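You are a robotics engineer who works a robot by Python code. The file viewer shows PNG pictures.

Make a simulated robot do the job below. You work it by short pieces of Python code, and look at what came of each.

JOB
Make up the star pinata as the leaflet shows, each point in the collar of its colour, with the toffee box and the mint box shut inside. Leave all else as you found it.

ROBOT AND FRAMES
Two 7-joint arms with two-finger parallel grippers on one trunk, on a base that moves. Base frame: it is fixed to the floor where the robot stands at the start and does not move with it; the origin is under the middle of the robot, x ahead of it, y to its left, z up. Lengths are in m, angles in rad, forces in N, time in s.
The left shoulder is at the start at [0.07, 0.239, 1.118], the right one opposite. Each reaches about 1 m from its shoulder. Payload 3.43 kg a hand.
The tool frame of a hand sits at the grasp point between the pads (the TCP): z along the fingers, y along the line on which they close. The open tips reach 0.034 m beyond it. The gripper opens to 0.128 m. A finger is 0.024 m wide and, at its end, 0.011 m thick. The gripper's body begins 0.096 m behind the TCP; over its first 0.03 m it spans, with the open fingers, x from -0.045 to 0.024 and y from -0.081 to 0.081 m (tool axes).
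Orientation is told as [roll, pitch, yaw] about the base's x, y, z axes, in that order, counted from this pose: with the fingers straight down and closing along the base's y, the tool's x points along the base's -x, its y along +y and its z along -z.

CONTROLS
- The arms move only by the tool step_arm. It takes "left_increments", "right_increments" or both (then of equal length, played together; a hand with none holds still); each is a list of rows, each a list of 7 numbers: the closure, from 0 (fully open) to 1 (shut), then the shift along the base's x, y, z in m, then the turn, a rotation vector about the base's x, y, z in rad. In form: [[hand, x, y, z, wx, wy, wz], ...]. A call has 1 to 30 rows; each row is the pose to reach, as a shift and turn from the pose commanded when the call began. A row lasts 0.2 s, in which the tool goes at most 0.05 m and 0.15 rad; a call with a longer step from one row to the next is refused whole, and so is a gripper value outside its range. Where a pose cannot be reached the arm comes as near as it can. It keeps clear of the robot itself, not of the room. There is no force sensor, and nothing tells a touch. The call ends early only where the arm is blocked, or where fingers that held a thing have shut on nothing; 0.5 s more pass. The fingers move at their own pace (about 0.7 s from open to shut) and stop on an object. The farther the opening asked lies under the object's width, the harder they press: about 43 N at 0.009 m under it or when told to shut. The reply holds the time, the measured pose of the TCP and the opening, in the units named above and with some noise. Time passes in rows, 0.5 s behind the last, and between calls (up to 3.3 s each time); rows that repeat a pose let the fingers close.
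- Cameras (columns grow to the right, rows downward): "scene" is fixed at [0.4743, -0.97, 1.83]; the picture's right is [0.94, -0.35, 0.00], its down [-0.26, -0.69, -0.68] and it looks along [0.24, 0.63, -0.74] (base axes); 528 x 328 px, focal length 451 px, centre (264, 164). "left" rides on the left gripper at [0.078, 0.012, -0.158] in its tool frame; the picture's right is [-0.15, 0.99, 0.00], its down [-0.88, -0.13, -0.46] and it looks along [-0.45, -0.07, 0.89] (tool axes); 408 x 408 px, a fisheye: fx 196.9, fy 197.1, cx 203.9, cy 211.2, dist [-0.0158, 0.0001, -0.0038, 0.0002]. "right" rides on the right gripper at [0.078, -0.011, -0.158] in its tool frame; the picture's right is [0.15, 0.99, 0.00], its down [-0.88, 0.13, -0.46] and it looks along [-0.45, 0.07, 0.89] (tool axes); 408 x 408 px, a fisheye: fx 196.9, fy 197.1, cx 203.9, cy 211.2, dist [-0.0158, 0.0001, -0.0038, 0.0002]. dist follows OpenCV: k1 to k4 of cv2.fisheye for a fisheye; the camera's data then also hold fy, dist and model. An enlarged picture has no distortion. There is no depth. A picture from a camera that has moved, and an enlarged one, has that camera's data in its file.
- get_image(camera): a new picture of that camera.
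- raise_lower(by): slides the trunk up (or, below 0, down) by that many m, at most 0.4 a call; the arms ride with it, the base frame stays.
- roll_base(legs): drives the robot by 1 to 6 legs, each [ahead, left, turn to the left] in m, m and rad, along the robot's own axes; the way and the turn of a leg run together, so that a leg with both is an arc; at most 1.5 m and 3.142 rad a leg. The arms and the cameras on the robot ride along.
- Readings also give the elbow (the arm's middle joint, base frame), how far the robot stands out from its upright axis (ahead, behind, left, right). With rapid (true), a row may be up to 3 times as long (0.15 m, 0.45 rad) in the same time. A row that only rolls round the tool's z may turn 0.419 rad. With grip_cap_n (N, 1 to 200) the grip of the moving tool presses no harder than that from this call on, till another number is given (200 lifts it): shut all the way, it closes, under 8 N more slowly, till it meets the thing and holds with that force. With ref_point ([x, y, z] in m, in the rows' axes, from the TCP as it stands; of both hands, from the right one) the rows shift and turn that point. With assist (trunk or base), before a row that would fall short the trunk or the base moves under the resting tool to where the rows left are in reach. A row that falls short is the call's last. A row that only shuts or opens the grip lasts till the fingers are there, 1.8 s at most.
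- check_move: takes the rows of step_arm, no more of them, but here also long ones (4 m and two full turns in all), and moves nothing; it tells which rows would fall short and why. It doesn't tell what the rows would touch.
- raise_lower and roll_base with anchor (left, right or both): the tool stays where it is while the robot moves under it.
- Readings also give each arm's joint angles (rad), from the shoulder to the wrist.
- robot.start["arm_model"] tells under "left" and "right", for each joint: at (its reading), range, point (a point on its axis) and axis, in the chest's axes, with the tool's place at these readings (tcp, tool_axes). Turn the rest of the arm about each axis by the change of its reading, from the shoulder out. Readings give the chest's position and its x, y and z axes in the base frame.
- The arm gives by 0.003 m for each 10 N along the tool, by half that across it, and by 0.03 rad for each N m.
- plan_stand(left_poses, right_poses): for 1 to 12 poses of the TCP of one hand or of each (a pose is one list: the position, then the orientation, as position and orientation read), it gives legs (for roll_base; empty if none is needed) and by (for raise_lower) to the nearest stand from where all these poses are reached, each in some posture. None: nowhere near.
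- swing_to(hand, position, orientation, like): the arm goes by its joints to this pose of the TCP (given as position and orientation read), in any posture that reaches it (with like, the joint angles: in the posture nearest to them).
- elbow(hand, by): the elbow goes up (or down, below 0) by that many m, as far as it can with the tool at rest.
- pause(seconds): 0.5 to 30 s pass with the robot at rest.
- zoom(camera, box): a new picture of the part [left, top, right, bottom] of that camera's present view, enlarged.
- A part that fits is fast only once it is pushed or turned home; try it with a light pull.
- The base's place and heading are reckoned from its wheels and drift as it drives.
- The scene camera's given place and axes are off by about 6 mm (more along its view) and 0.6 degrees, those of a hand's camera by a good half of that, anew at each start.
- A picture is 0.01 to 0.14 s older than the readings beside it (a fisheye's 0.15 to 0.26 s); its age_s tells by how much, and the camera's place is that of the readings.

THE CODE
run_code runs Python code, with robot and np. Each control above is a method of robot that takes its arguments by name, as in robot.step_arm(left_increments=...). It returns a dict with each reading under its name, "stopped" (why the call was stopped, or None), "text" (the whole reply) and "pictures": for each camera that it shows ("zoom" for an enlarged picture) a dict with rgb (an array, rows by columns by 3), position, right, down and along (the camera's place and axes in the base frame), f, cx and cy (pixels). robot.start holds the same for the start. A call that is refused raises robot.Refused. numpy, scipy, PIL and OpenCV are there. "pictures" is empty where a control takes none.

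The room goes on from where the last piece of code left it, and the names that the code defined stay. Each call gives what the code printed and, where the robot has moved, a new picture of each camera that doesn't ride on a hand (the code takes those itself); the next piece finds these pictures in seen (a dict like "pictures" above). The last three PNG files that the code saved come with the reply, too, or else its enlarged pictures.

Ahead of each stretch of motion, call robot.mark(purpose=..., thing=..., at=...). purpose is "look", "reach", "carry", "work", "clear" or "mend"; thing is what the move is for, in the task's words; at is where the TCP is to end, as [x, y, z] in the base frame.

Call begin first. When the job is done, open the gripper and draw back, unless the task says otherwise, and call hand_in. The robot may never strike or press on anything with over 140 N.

Request:
begin()

```text
The code runs in /workdir/runs/start0.
t: 0.0
left_position: [0.5934, 0.0867, 0.9773]
left_orientation: [0.0, 0.002, -0.001]
left_grip_width: 0.1284
left_joint angles: [1.702, 0.457, -1.494, 1.731, -1.435, 1.684, -1.857]
left_elbow: [0.4645, 0.3995, 1.1741]
right_position: [0.4145, -0.4313, 1.0082]
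right_orientation: [0.003, 0.002, 0.0]
right_grip_width: 0.1281
right_joint angles: [-0.19, 2.023, 0.278, 2.21, -1.173, 1.36, -2.438]
right_elbow: [0.1386, -0.6201, 1.3001]
trunk travel left (down, up): [-0.598, 0.342]
robot x, y, heading: [-0.0016, -0.0014, 0.001]
stands out: [0.642, 0.299, 0.467, 0.71]
chest position: [0.0043, -0.0019, 1.1177]
chest axes: [[1.0, 0.0, -0.0035], [0.0, 1.0, 0.0012], [0.0035, -0.0012, 1.0]]
at 0 s; pictures: scene
```

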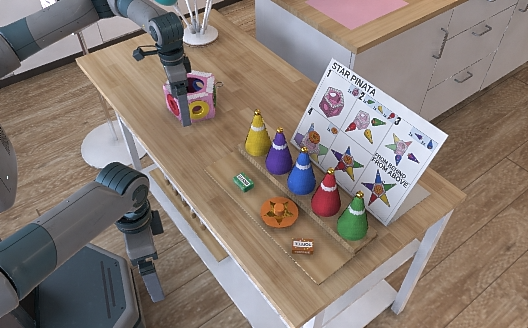

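```python
print(robot.start.keys())
print(robot.start['arm_model'])
r=robot.zoom(camera='scene', box=[290,50,455,230])
print(r['text'])
r=robot.zoom(camera='scene', box=[150,55,240,135])
r=robot.zoom(camera='scene', box=[220,95,385,290])
```

```text
dict_keys(['stopped', 'text', 't', 'left_position', 'left_orientation', 'left_grip_width', 'left_joint angles', 'left_elbow', 'right_position', 'right_orientation', 'right_grip_width', 'right_joint angles', 'right_elbow', 'trunk travel left (down, up)', 'robot x, y, heading', 'stands out', 'chest position', 'chest axes', 'pictures', 'arm_model'])
{'left': {'at': [1.70239, 0.45797, -1.494, 1.73119, -1.43431, 1.68354, -1.85633], 'range': [[-1.15192, 2.96706], [-0.40143, 2.56563], [-2.56563, 2.56563], [0.03491, 2.51327], [-2.86234, 2.86234], [-2.00713, 2.00713], [-3.00197, 3.00197]], 'point': [[0.0661, 0.1647, 0.0004], [0.0661, 0.2408, 0.0003], [0.1803, 0.2977, 0.0157], [0.4608, 0.4011, 0.0562], [0.5217, 0.3081, 0.0733], [0.5856, 0.0899, 0.0997], [0.5859, 0.0898, 0.0447]], 'axis': [[0.0, -1.0, 0.0012], [-0.1346, 0.0012, 0.9909], [-0.8888, -0.4423, -0.1202], [0.1678, -0.07, -0.9833], [-0.2792, 0.9533, -0.1155], [0.9595, 0.2817, 0.0053], [-0.006, 0.0014, 1.0]], 'slides': [False, False, False, False, False, False, False], 'tcp': [0.587, 0.0895, -0.1363], 'tool_axes': [[-1.0, 0.0, -0.006], [0.0, 1.0, -0.0014], [0.006, -0.0014, -1.0]]}, 'right': {'at': [-0.19076, 2.02284, 0.27768, 2.20889, -1.17338, 1.35996, -2.43892], 'range': [[-1.15192, 2.96706], [-0.40143, 2.56563], [-2.56563, 2.56563], [0.03491, 2.51327], [-2.86234, 2.86234], [-2.00713, 2.00713], [-3.00197, 3.00197]], 'point': [[0.0661, -0.1619, 0.0008], [0.0661, -0.238, 0.0009], [0.0765, -0.3536, 0.0562], [0.1333, -0.6193, 0.1873], [0.2352, -0.5725, 0.1776], [0.4062, -0.4279,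 0.1306], [0.4066, -0.428, 0.0756]], 'axis': [[0.0, -1.0, 0.0012], [-0.9825, 0.0002, 0.1861], [0.0813, -0.8991, 0.4302], [-0.1083, 0.4211, 0.9005], [0.7474, 0.6317, -0.2056], [-0.6463, 0.7631, -0.0048], [0.0059, -0.0012, -1.0]], 'slides': [False, False, False, False, False, False, False], 'tcp': [0.4076, -0.4282, -0.1054], 'tool_axes': [[-1.0, -0.0001, -0.0059], [-0.0001, 1.0, -0.0012], [0.0059, -0.0012, -1.0]]}}
1.82 times; it has an f, cx and cy of its own
at 0 s; pictures: 002_zoom.png, 003_zoom.png, 004_zoom.png
```

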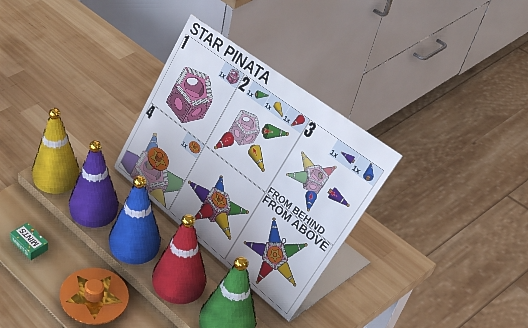

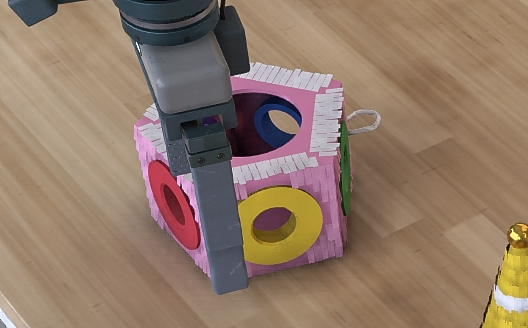

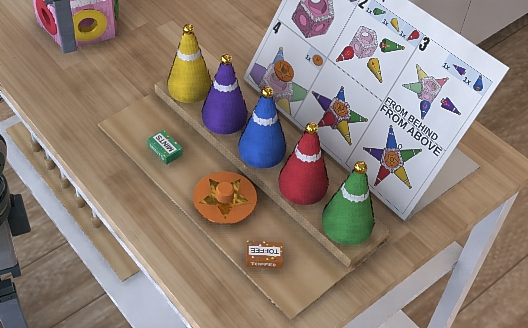

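```python
from PIL import Image
import cv2
def Z(cam, box):
    r=robot.zoom(camera=cam, box=box)
    return r['pictures']['zoom']
def save(name, img, s=1):
    im=Image.fromarray(np.asarray(img).astype(np.uint8))
    if s!=1: im=im.resize((int(im.width*s),int(im.height*s)),Image.LANCZOS)
    im.save(name)
a=Z('scene',[312,60,400,125]); b=Z('scene',[335,85,423,150]); c=Z('scene',[372,110,460,175]); d=Z('scene',[282,100,370,175]); e=Z('scene',[320,135,408,195]); f=Z('scene',[345,150,433,220])
print([x['rgb'].shape for x in (a,b,c,d,e,f)])
save('a.png',np.hstack([a['rgb'],b['rgb']]),1.5)
save('b.png',np.hstack([c['rgb'],d['rgb']]),1.5)
save('c.png',np.hstack([e['rgb'],f['rgb']]),1.5)
```

```text
[(328, 528, 3), (328, 528, 3), (328, 528, 3), (328, 528, 3), (328, 528, 3), (328, 528, 3)]
at 0 s; pictures: a.png, b.png, c.png
```

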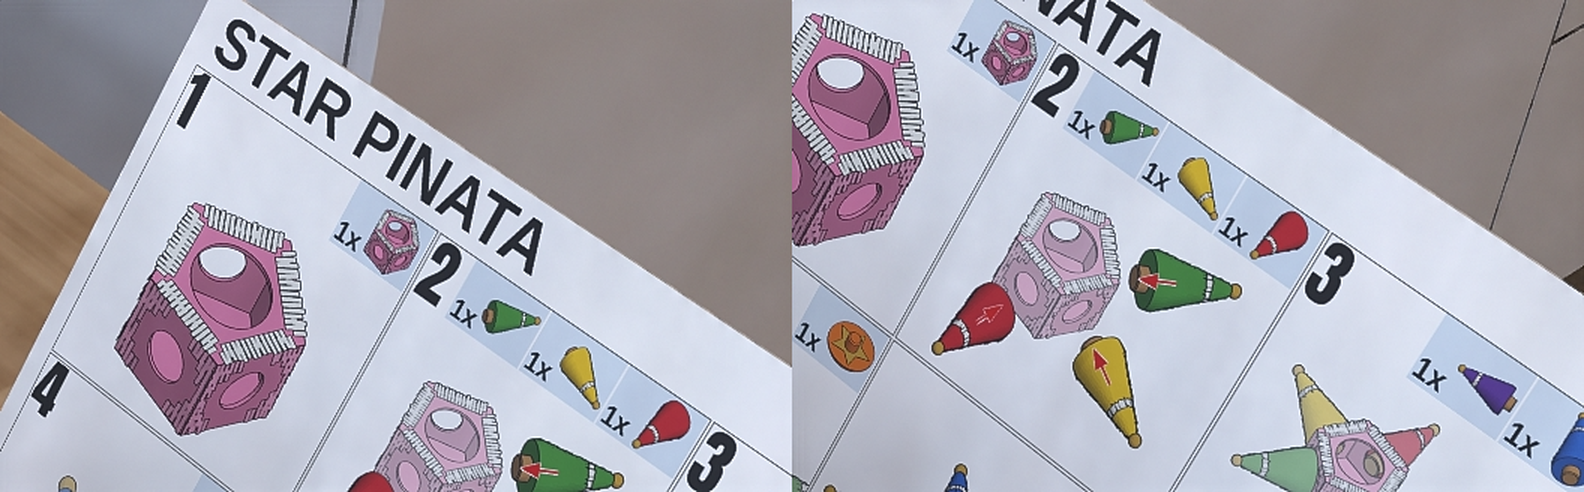

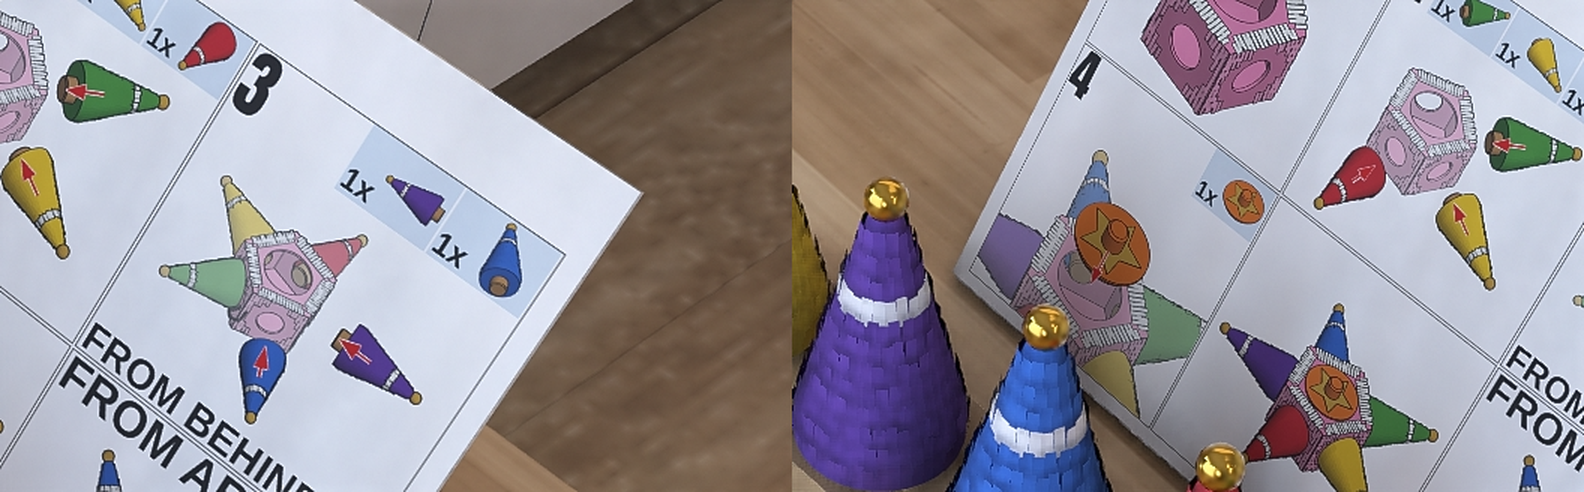

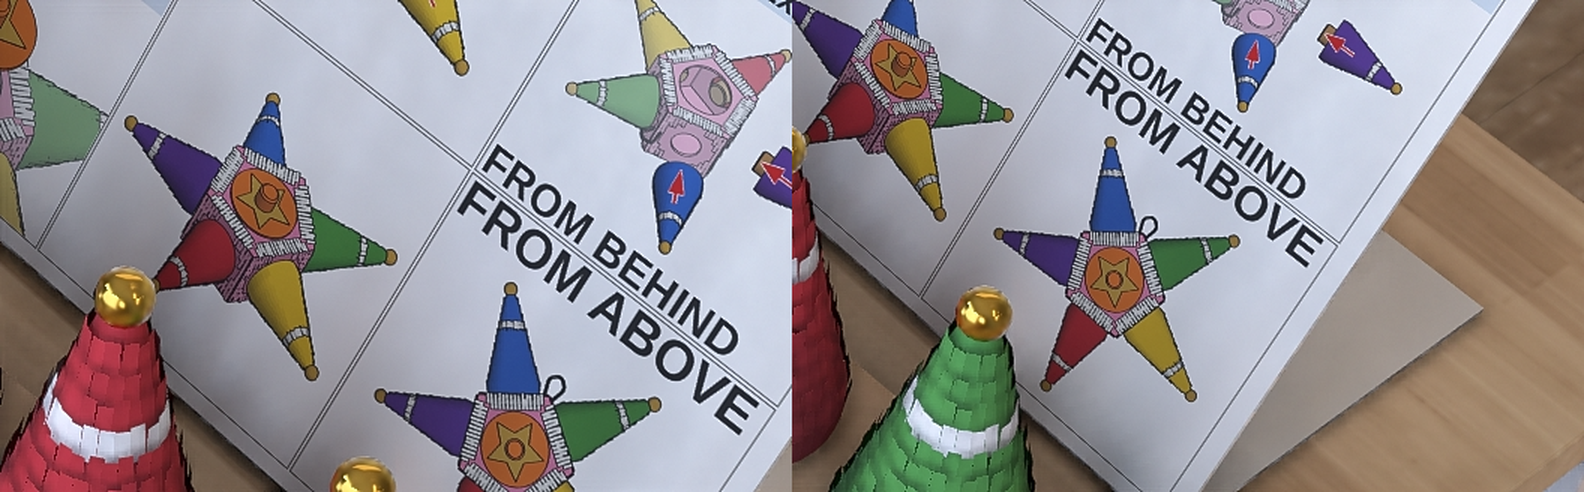

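```python
L0=robot.get_image(camera='left')['pictures']['left']
R0=robot.get_image(camera='right')['pictures']['right']
S0=robot.get_image(camera='scene')['pictures']['scene']
for P in (L0,R0,S0): print({k:v for k,v in P.items() if k!='rgb'})
save('a.png',L0['rgb'],2);save('b.png',R0['rgb'],2);save('c.png',S0['rgb'],2)
```

```text
{'position': array([0.5161, 0.0976, 1.1345]), 'right': array([0.1464, 0.9892, 0.0023]), 'down': array([ 0.8813, -0.1316,  0.454 ]), 'along': array([ 0.4494, -0.0644, -0.891 ]), 'f': 196.9, 'cx': 203.9, 'cy': 211.2, 'fy': 197.1, 'dist': array([-0.0158,  0.0001, -0.0038,  0.0002]), 'model': 'fisheye', 'age_s': 0.225}
{'position': array([ 0.3369, -0.4413,  1.1661]), 'right': array([-1.450e-01,  9.894e-01,  4.000e-04]), 'down': array([0.8819, 0.129 , 0.4536]), 'along': array([ 0.4487,  0.0661, -0.8912]), 'f': 196.9, 'cx': 203.9, 'cy': 211.2, 'fy': 197.1, 'dist': array([-0.0158,  0.0001, -0.0038,  0.0002]), 'model': 'fisheye', 'age_s': 0.204}
{'position': array([ 0.4743, -0.97  ,  1.83  ]), 'right': array([ 0.9353, -0.3538,  0.    ]), 'down': array([-0.2602, -0.6879, -0.6776]), 'along': array([ 0.2397,  0.6338, -0.7354]), 'f': 450.6, 'cx': 264.0, 'cy': 164.0, 'age_s': 0.105}
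at 0 s; pictures: a.png, b.png, c.png
```

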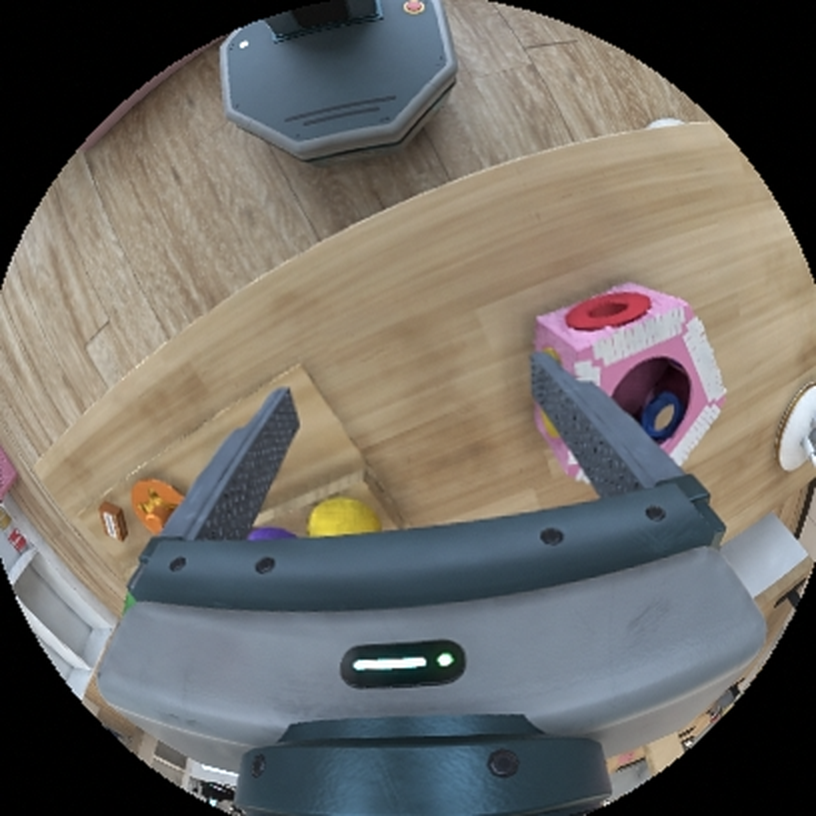

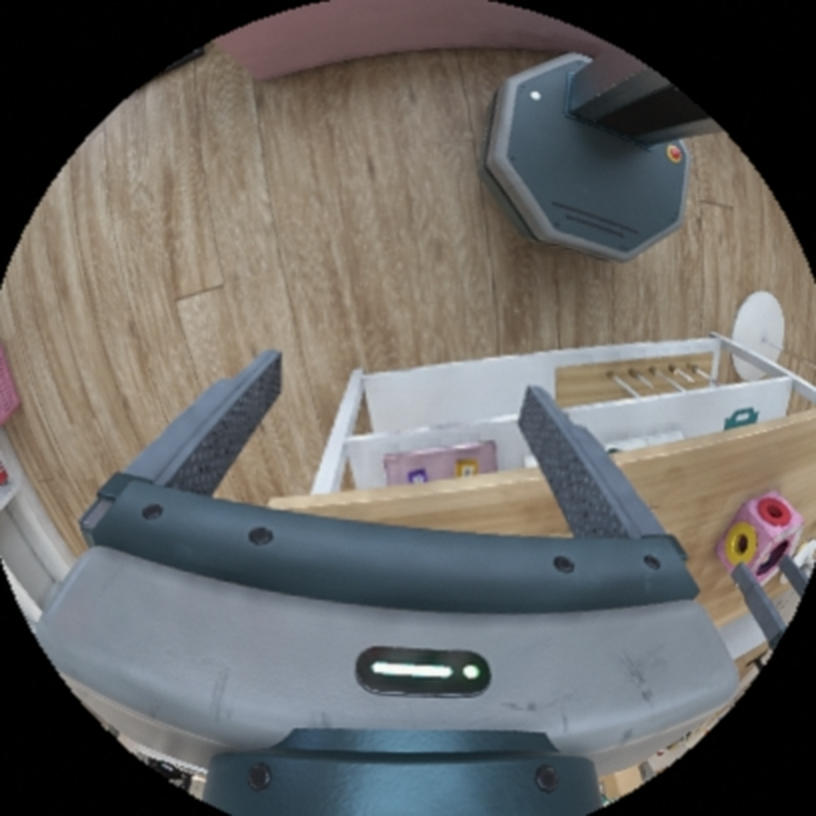

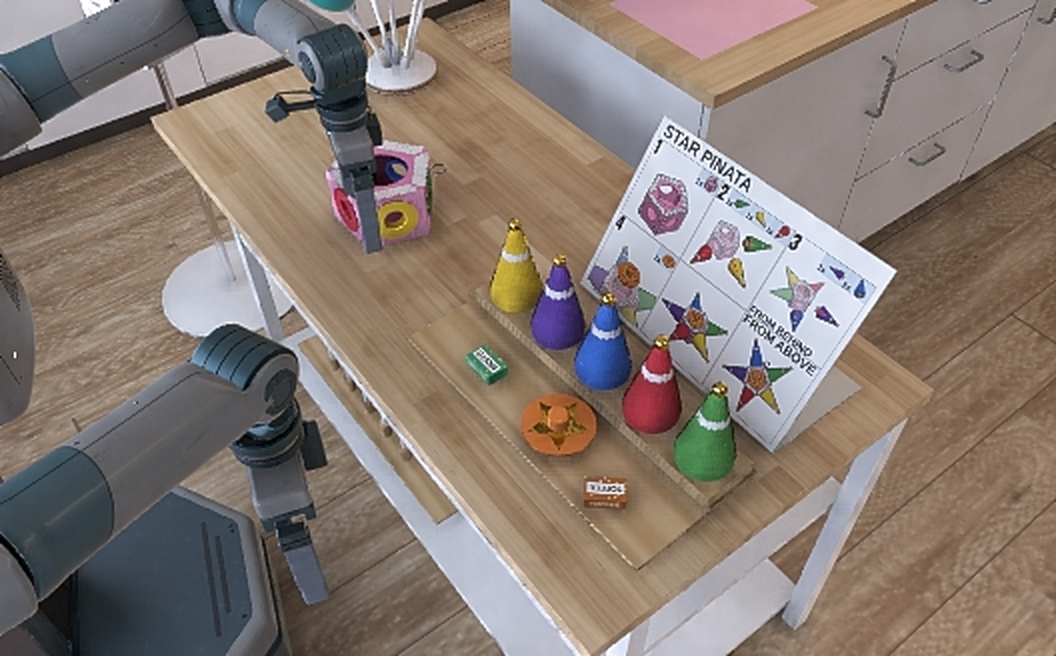

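```python
from scipy.spatial.transform import Rotation as Rot
from scipy.optimize import least_squares
np.set_printoptions(precision=4,suppress=True,linewidth=150)
def ray(P,u,v):
    x=(u-P['cx'])/P['f']; y=(v-P['cy'])/P.get('fy',P['f'])
    if P.get('model')=='fisheye':
        td=np.hypot(x,y); k=P['dist']; t=td
        for i in range(20):
            t=td/(1+k[0]*t**2+k[1]*t**4+k[2]*t**6+k[3]*t**8)
        d=np.array([np.sin(t)*x/td,np.sin(t)*y/td,np.cos(t)])
    else: d=np.array([x,y,1.])
    w=d[0]*np.array(P['right'])+d[1]*np.array(P['down'])+d[2]*np.array(P['along'])
    return np.array(P['position']),w/np.linalg.norm(w)
def proj(P,X):
    X=np.atleast_2d(X)-np.array(P['position'])
    x=X@np.array(P['right']);y=X@np.array(P['down']);z=X@np.array(P['along'])
    if P.get('model')=='fisheye':
        r=np.hypot(x,y);t=np.arctan2(r,z);k=P['dist']
        td=t*(1+k[0]*t**2+k[1]*t**4+k[2]*t**6+k[3]*t**8)
        a,b=td*x/r,td*y/r
    else: a,b=x/z,y/z
    return np.stack([P['cx']+P['f']*a,P['cy']+P.get('fy',P['f'])*b],1)
def onz(P,u,v,z):
    o,d=ray(P,u,v); return o+d*(z-o[2])/d[2]
def tri(obs):
    A=np.zeros((3,3));b=np.zeros(3);rs=[ray(*o) for o in obs]
    for o,d in rs:
        M=np.eye(3)-np.outer(d,d);A+=M;b+=M@o
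    X=np.linalg.solve(A,b)
    return X,[float(np.linalg.norm(np.cross(X-o,d))) for o,d in rs]
def grid(name,P,s=2,step=50,pts=None,lines=None):
    im=np.asarray(Image.fromarray(P['rgb'].astype(np.uint8)).resize((P['rgb'].shape[1]*s,P['rgb'].shape[0]*s),Image.BICUBIC)).copy()
    H,W=P['rgb'].shape[:2]
    for u in range(0,W,step):
        cv2.line(im,(u*s,0),(u*s,8),(255,255,0),1);cv2.putText(im,str(u),(u*s+2,20),0,0.4,(255,255,0),1)
    for v in range(0,H,step):
        cv2.line(im,(0,v*s),(8,v*s),(255,255,0),1);cv2.putText(im,str(v),(10,v*s+4),0,0.4,(255,255,0),1)
    if pts is not None:
        for p in proj(P,pts): cv2.circle(im,(int(round(p[0]*s)),int(round(p[1]*s))),2,(0,255,255),-1)
    if lines is not None:
        for l in lines:
            q=proj(P,l)*s
            cv2.polylines(im,[np.round(q*16).astype(np.int32)],False,(0,255,255),1,cv2.LINE_AA,4)
    if name: Image.fromarray(im).save(name)
    return im
SB=Z('scene',[150,62,238,128]); LB=Z('left',[255,130,375,250]); RB=Z('right',[345,235,408,305])
for P in (SB,LB,RB): print({k:v for k,v in P.items() if k!='rgb'},P['rgb'].shape)
grid('a.png',SB);grid('b.png',LB);grid('c.png',RB)
```

```text
{'position': array([ 0.4743, -0.97  ,  1.83  ]), 'right': array([ 0.9353, -0.3538,  0.    ]), 'down': array([-0.2602, -0.6879, -0.6776]), 'along': array([ 0.2397,  0.6338, -0.7354]), 'f': 2239.3, 'cx': 611.9, 'cy': 506.9, 'age_s': 0.105} (328, 528, 3)
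{'position': array([0.5161, 0.0976, 1.1345]), 'right': array([0.1464, 0.9892, 0.0023]), 'down': array([ 0.8813, -0.1316,  0.454 ]), 'along': array([ 0.4494, -0.0644, -0.891 ]), 'f': 378.2, 'cx': -101.0, 'cy': 271.3, 'age_s': 0.225} (408, 408, 3)
{'position': array([ 0.3369, -0.4413,  1.1661]), 'right': array([-0.145 ,  0.9894,  0.0004]), 'down': array([0.8819, 0.129 , 0.4536]), 'along': array([ 0.4487,  0.0661, -0.8912]), 'f': 204.5, 'cx': -30.7, 'cy': -30.7, 'age_s': 0.204} (408, 408, 3)
at 0 s; pictures: a.png, b.png, c.png
```

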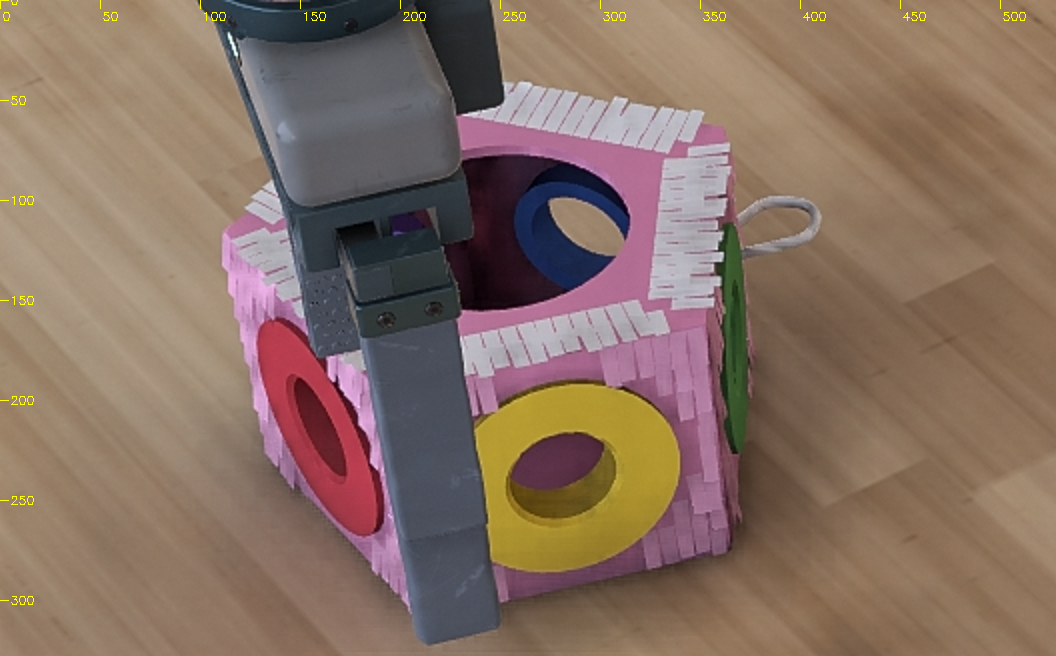

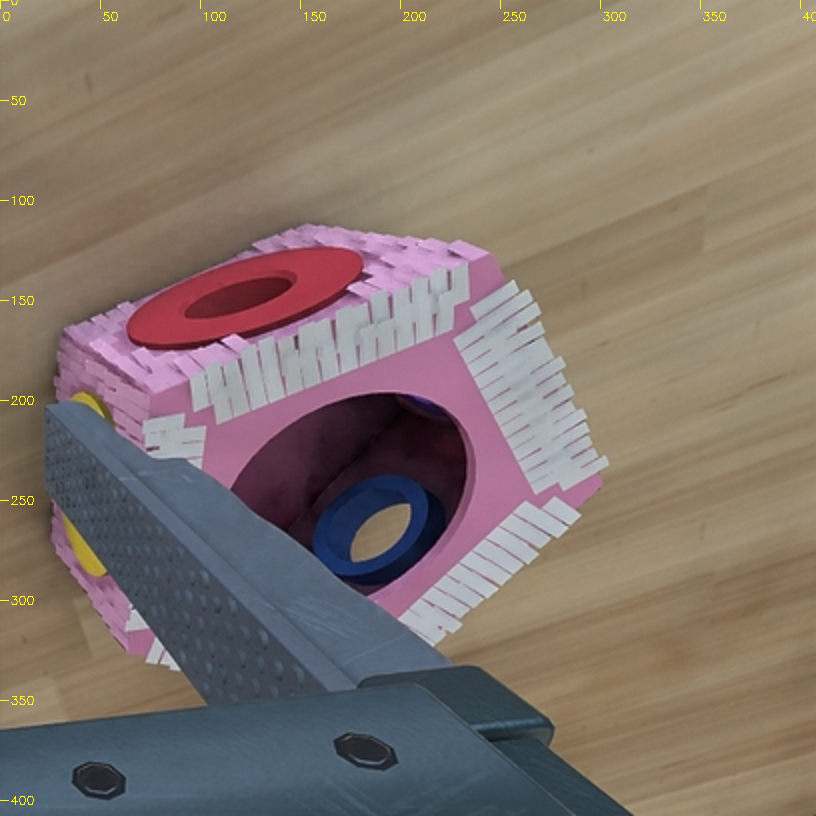

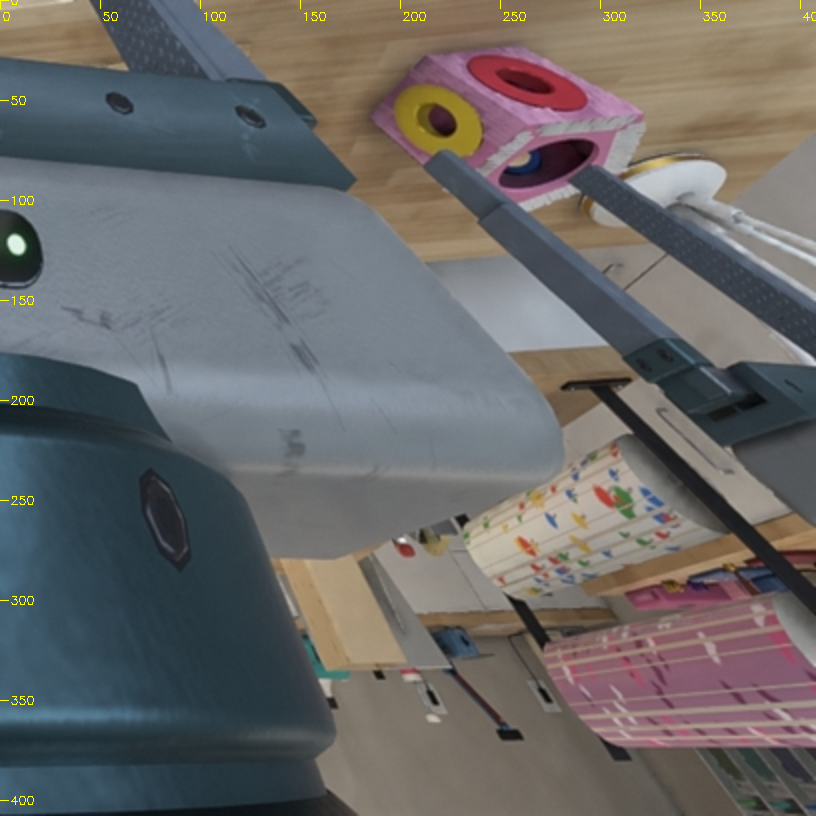

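```python
print('red',tri([(SB,158.5,213),(LB,119,147.5),(RB,263,40.5)]))
print('yel',tri([(SB,280,237.5),(RB,219,60)]))
print('Vpr',tri([(SB,111.5,117),(LB,245,127),(RB,323,58)]))
print('Vyg',tri([(SB,356,162),(LB,64,326)]))
print('Vygb',tri([(SB,365,276),(RB,186,58)]))
# face k normal angle: yaw + k*72 ; 0 red,1 yellow,2 green,3 blue,4 purple
def vert(p,k,top):
    cx,cy,yaw,R,z0,z1=p[:6]; a=yaw+np.radians(72*k+36)
    return np.array([cx+R*np.cos(a),cy+R*np.sin(a),z1 if top else z0])
def col(p,k):
    cx,cy,yaw,R,z0,z1,ap=p[:7]; a=yaw+np.radians(72*k)
    return np.array([cx+ap*np.cos(a),cy+ap*np.sin(a),(z0+z1)/2])
obs=[(SB,'v',4,1,111.5,117),(SB,'v',1,1,356,162),(SB,'v',2,1,363,63),(SB,'v',1,0,365,276),(SB,'c',0,0,158.5,213),(SB,'c',1,0,280,237.5),
(LB,'v',4,1,245,127),(LB,'v',0,1,75,196),(LB,'v',3,1,302,243),(LB,'v',1,1,64,326),(LB,'v',4,0,152,113),(LB,'v',0,0,33,165),(LB,'c',0,0,119,147.5),
(RB,'v',4,1,323,58),(RB,'v',0,1,258,70),(RB,'v',1,0,186,58),(RB,'v',0,0,213,27),(RB,'c',0,0,263,40.5),(RB,'c',1,0,219,60)]
def res(p):
    o=[]
    for P,t,k,top,u,v in obs:
        X=vert(p,k,top) if t=='v' else col(p,k)
        off=p[7:10] if P is SB else p[10:13] if P is RB else np.zeros(3)
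        oo,d=ray(P,u,v); o+=list(np.cross(X+off-oo,d)*1000)
    return np.r_[o,p[7:13]*1000/8]
s=least_squares(res,[0.62,0.26,np.pi,0.07,0.8,0.88,0.06,0,0,0,0,0,0]);print(s.x,np.degrees(s.x[2]),np.abs(s.fun).max())
B0=s.x[:7].copy()
C1=Z('scene',[232,102,320,180]);C2=Z('scene',[280,140,380,245]);C3=Z('scene',[225,165,325,262])
grid('a.png',C1);grid('b.png',C2);grid('c.png',C3)
```

```text
red (array([0.5953, 0.266 , 0.8252]), [0.010196621647679791, 0.006221432005705606, 0.0055604690664147575])
yel (array([0.678 , 0.2346, 0.8114]), [0.005340121338003921, 0.00534012133800392])
Vpr (array([0.5823, 0.3182, 0.8754]), [0.00958144213795979, 0.0060027049262168525, 0.005321784805495264])
Vyg (array([0.7336, 0.2161, 0.8643]), [0.006480539635506863, 0.006480539635507026])
Vygb (array([0.7353, 0.2371, 0.7575]), [0.006588234664721661, 0.006588234664721722])
[ 0.6609  0.2807  3.4349  0.0915  0.7806  0.8813  0.0765  0.0165 -0.0135  0.0102  0.0005 -0.0043  0.0026] 196.80532814052745 14.720827299376543
at 0 s; pictures: a.png, b.png, c.png
```

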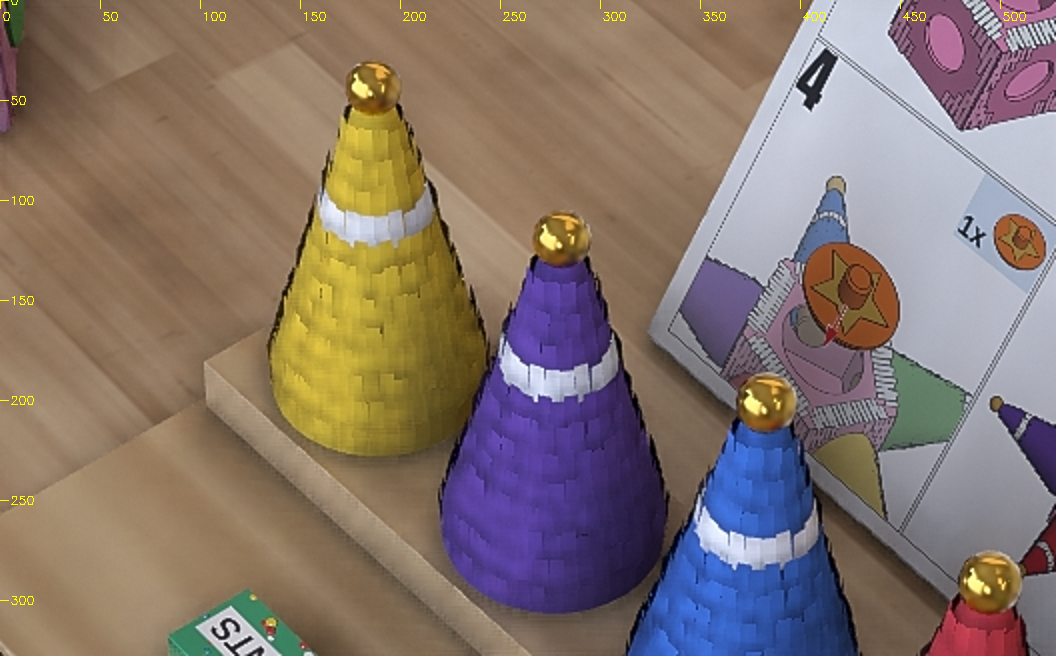

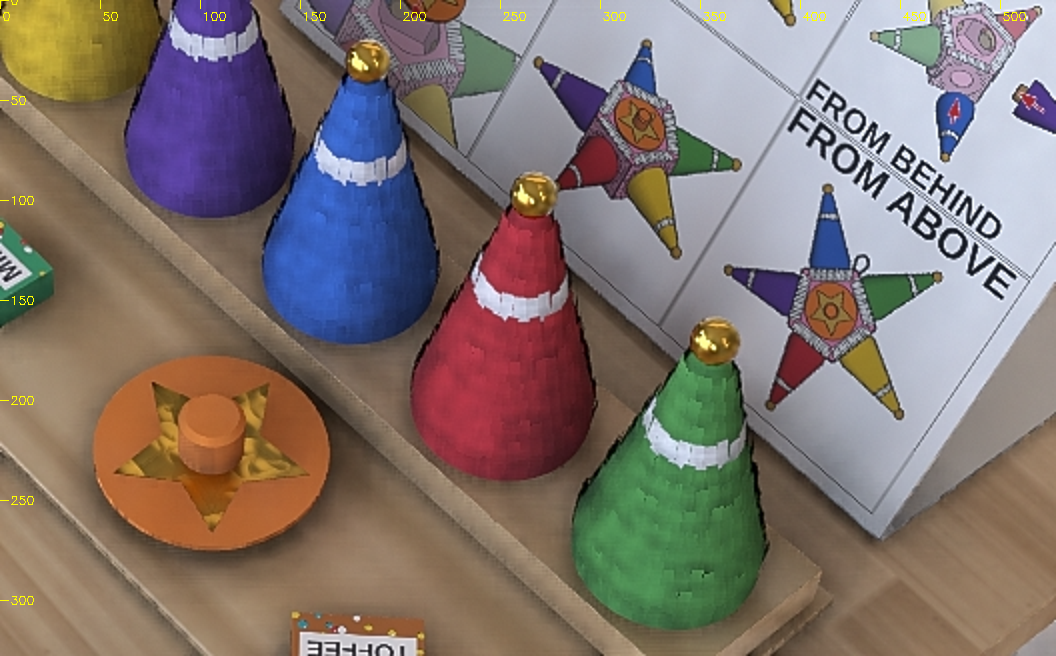

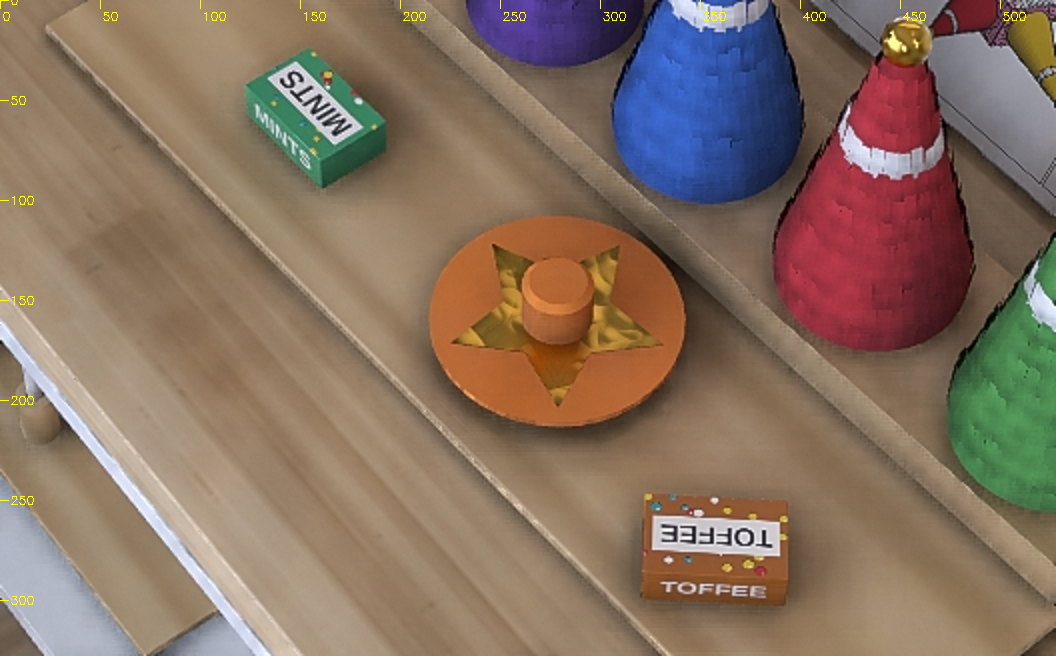

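```python
R_DOWN=np.diag([-1.,1,-1])
def Rof(o): return Rot.from_euler('xyz',o).as_matrix()@R_DOWN
def oof(R): return Rot.from_matrix(R@R_DOWN.T).as_euler('xyz')
st=robot.start
def fingerlines(p,R,w):
    L=[]
    for s in (1,-1):
        q=np.array([[-.012,s*w/2,.034],[.012,s*w/2,.034],[.012,s*(w/2+.011),.034],[-.012,s*(w/2+.011),.034],[-.012,s*w/2,.034]])
        L.append(p+q@R.T)
        for i in range(4):
            L.append(p+np.array([q[i],q[i]-[0,0,.034]])@R.T)
    return L
FL=fingerlines(np.array(st['left_position']),Rof(st['left_orientation']),.128)
FR=fingerlines(np.array(st['right_position']),Rof(st['right_orientation']),.128)
SR=Z('scene',[110,255,198,310]); SL=Z('scene',[142,80,230,135])
a=grid(None,SR,lines=FR); b=grid(None,SL,lines=FL)
save('a.png',np.vstack([a,b]))
LF=Z('left',[70,130,330,290]); RF=Z('right',[70,130,330,290])
save('b.png',np.hstack([grid(None,LF,lines=FL),grid(None,RF,lines=FR)]))
print(s.fun.round(1))
```

```text
[ -1.    0.7   0.8  -1.2  -1.1  -1.7   0.1  -1.1  -1.4  -0.5   0.1  -0.    1.3   0.4   0.7   1.4   0.8   1.3  -0.7  -0.3  -0.4  -1.1   1.    0.1
  -0.2  -0.8  -1.   -0.8   0.2  -0.6   0.6  -0.1   0.1   1.9   1.2   0.9   0.8  -0.3   0.   -0.7   0.7   1.2   0.2  -6.5 -14.7   1.4   1.3   3.6
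  -0.7   2.8   4.2  -0.1   1.2   2.3   0.3   1.4   3.    2.1  -1.7   1.3   0.1  -0.5   0.3]
at 0 s; pictures: a.png, b.png
```

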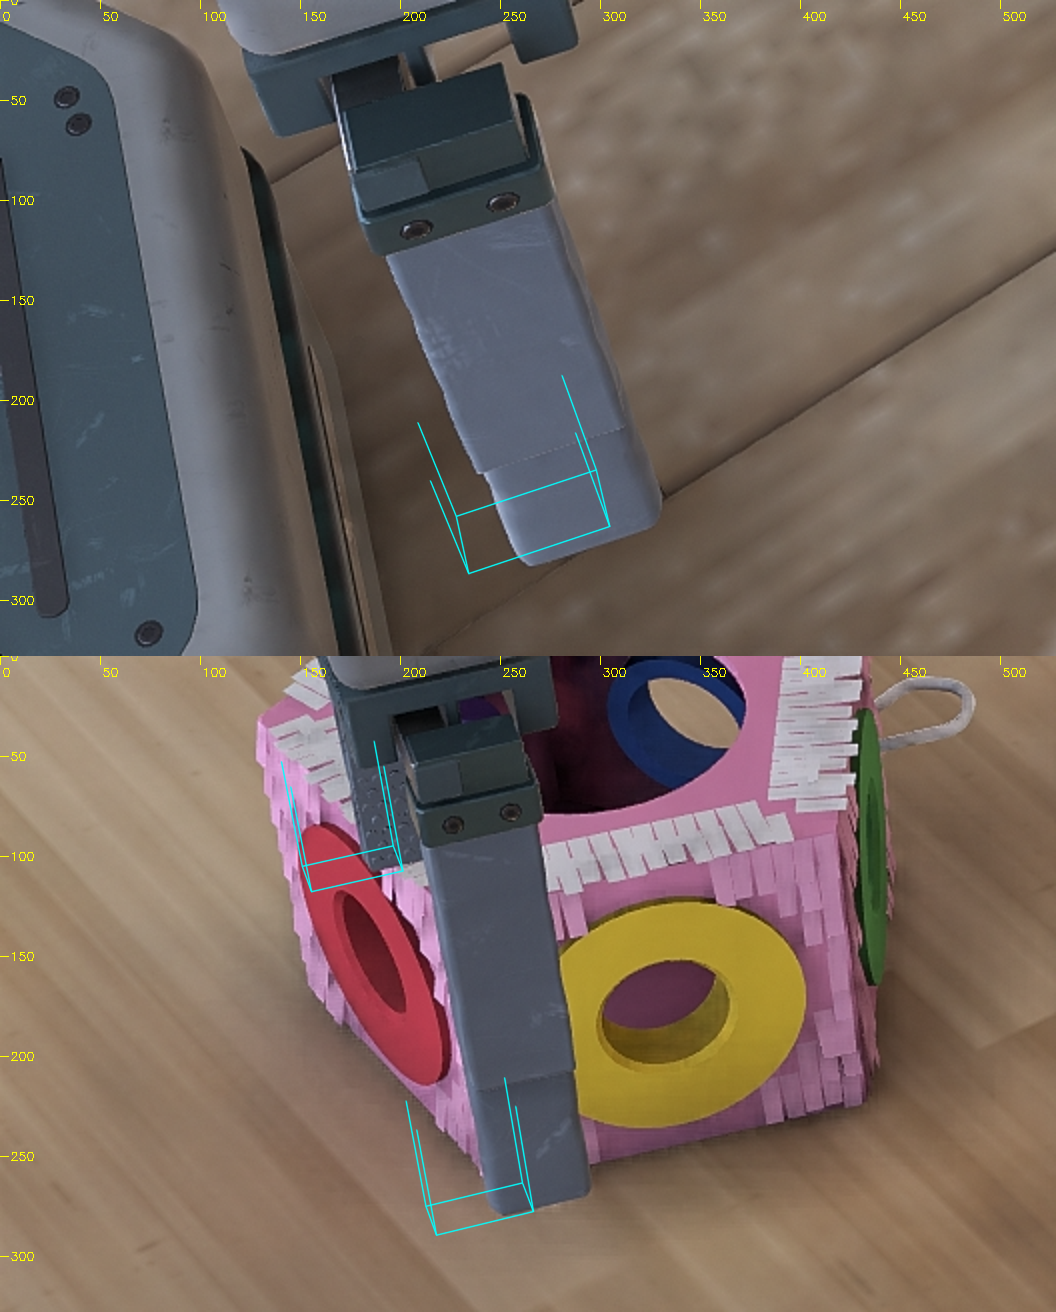

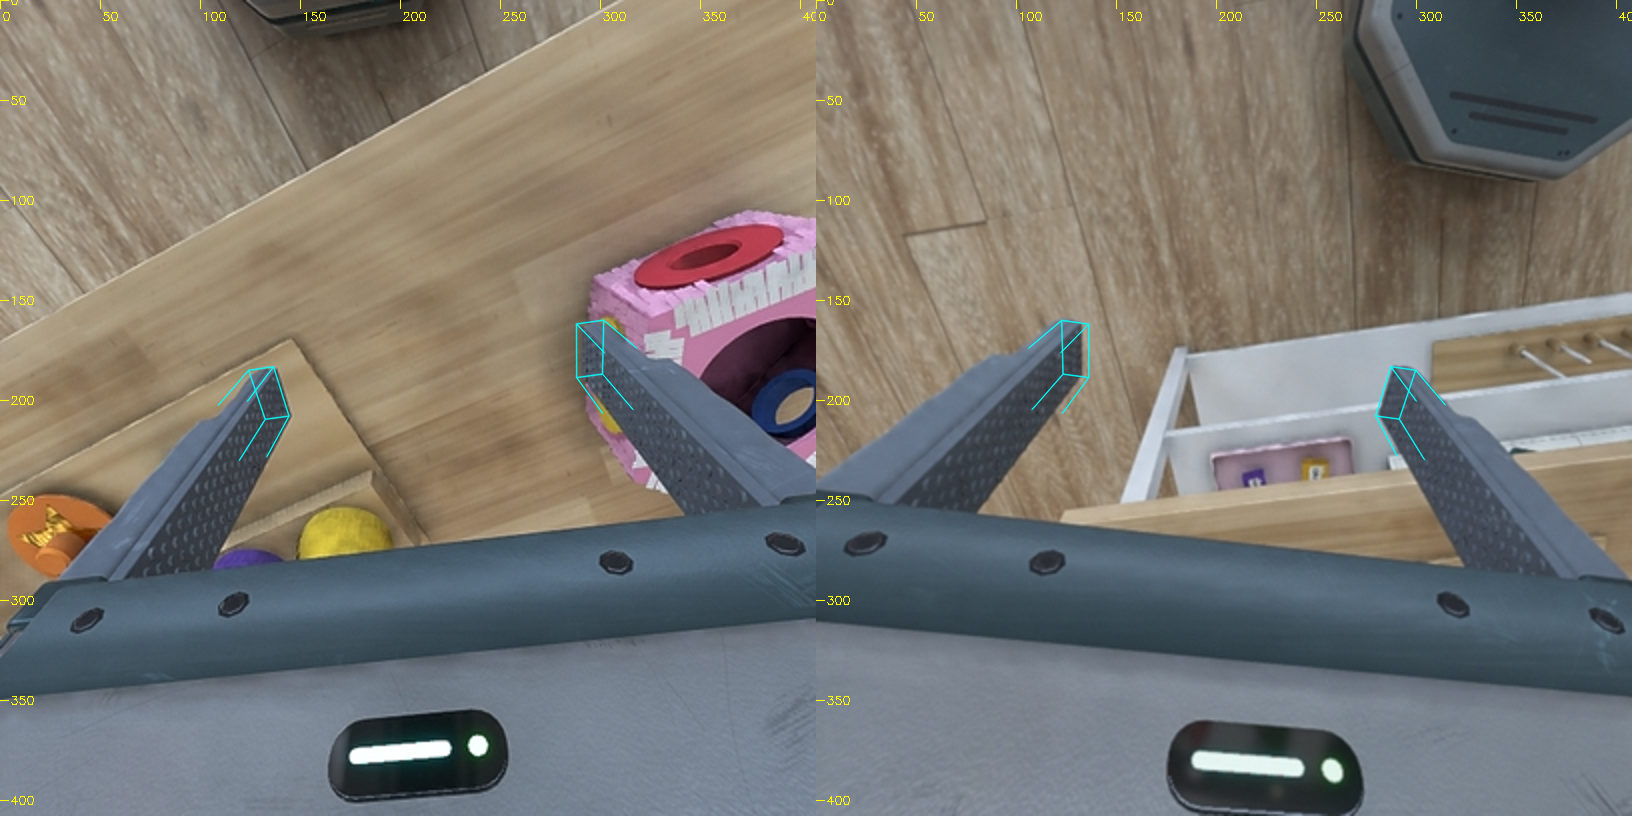

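```python
LF1=Z('left',[115,175,183,243]); LF2=Z('left',[245,160,313,228]); RF1=Z('right',[100,160,168,228]); RF2=Z('right',[240,175,308,243])
save('a.png',np.vstack([np.hstack([grid(None,LF1,lines=FL),grid(None,LF2,lines=FL)]),np.hstack([grid(None,RF1,lines=FR),grid(None,RF2,lines=FR)])]))
LG1=Z('left',[120,170,220,275]); LG2=Z('left',[10,215,110,290])
save('b.png',np.hstack([grid(None,LG1),grid(None,LG2)]))
SG1=Z('scene',[195,125,283,195]);SG2=Z('scene',[275,225,400,328])
save('c.png',np.vstack([grid(None,SG1),grid(None,SG2)]))
```

```text
at 0 s; pictures: a.png, b.png, c.png
```

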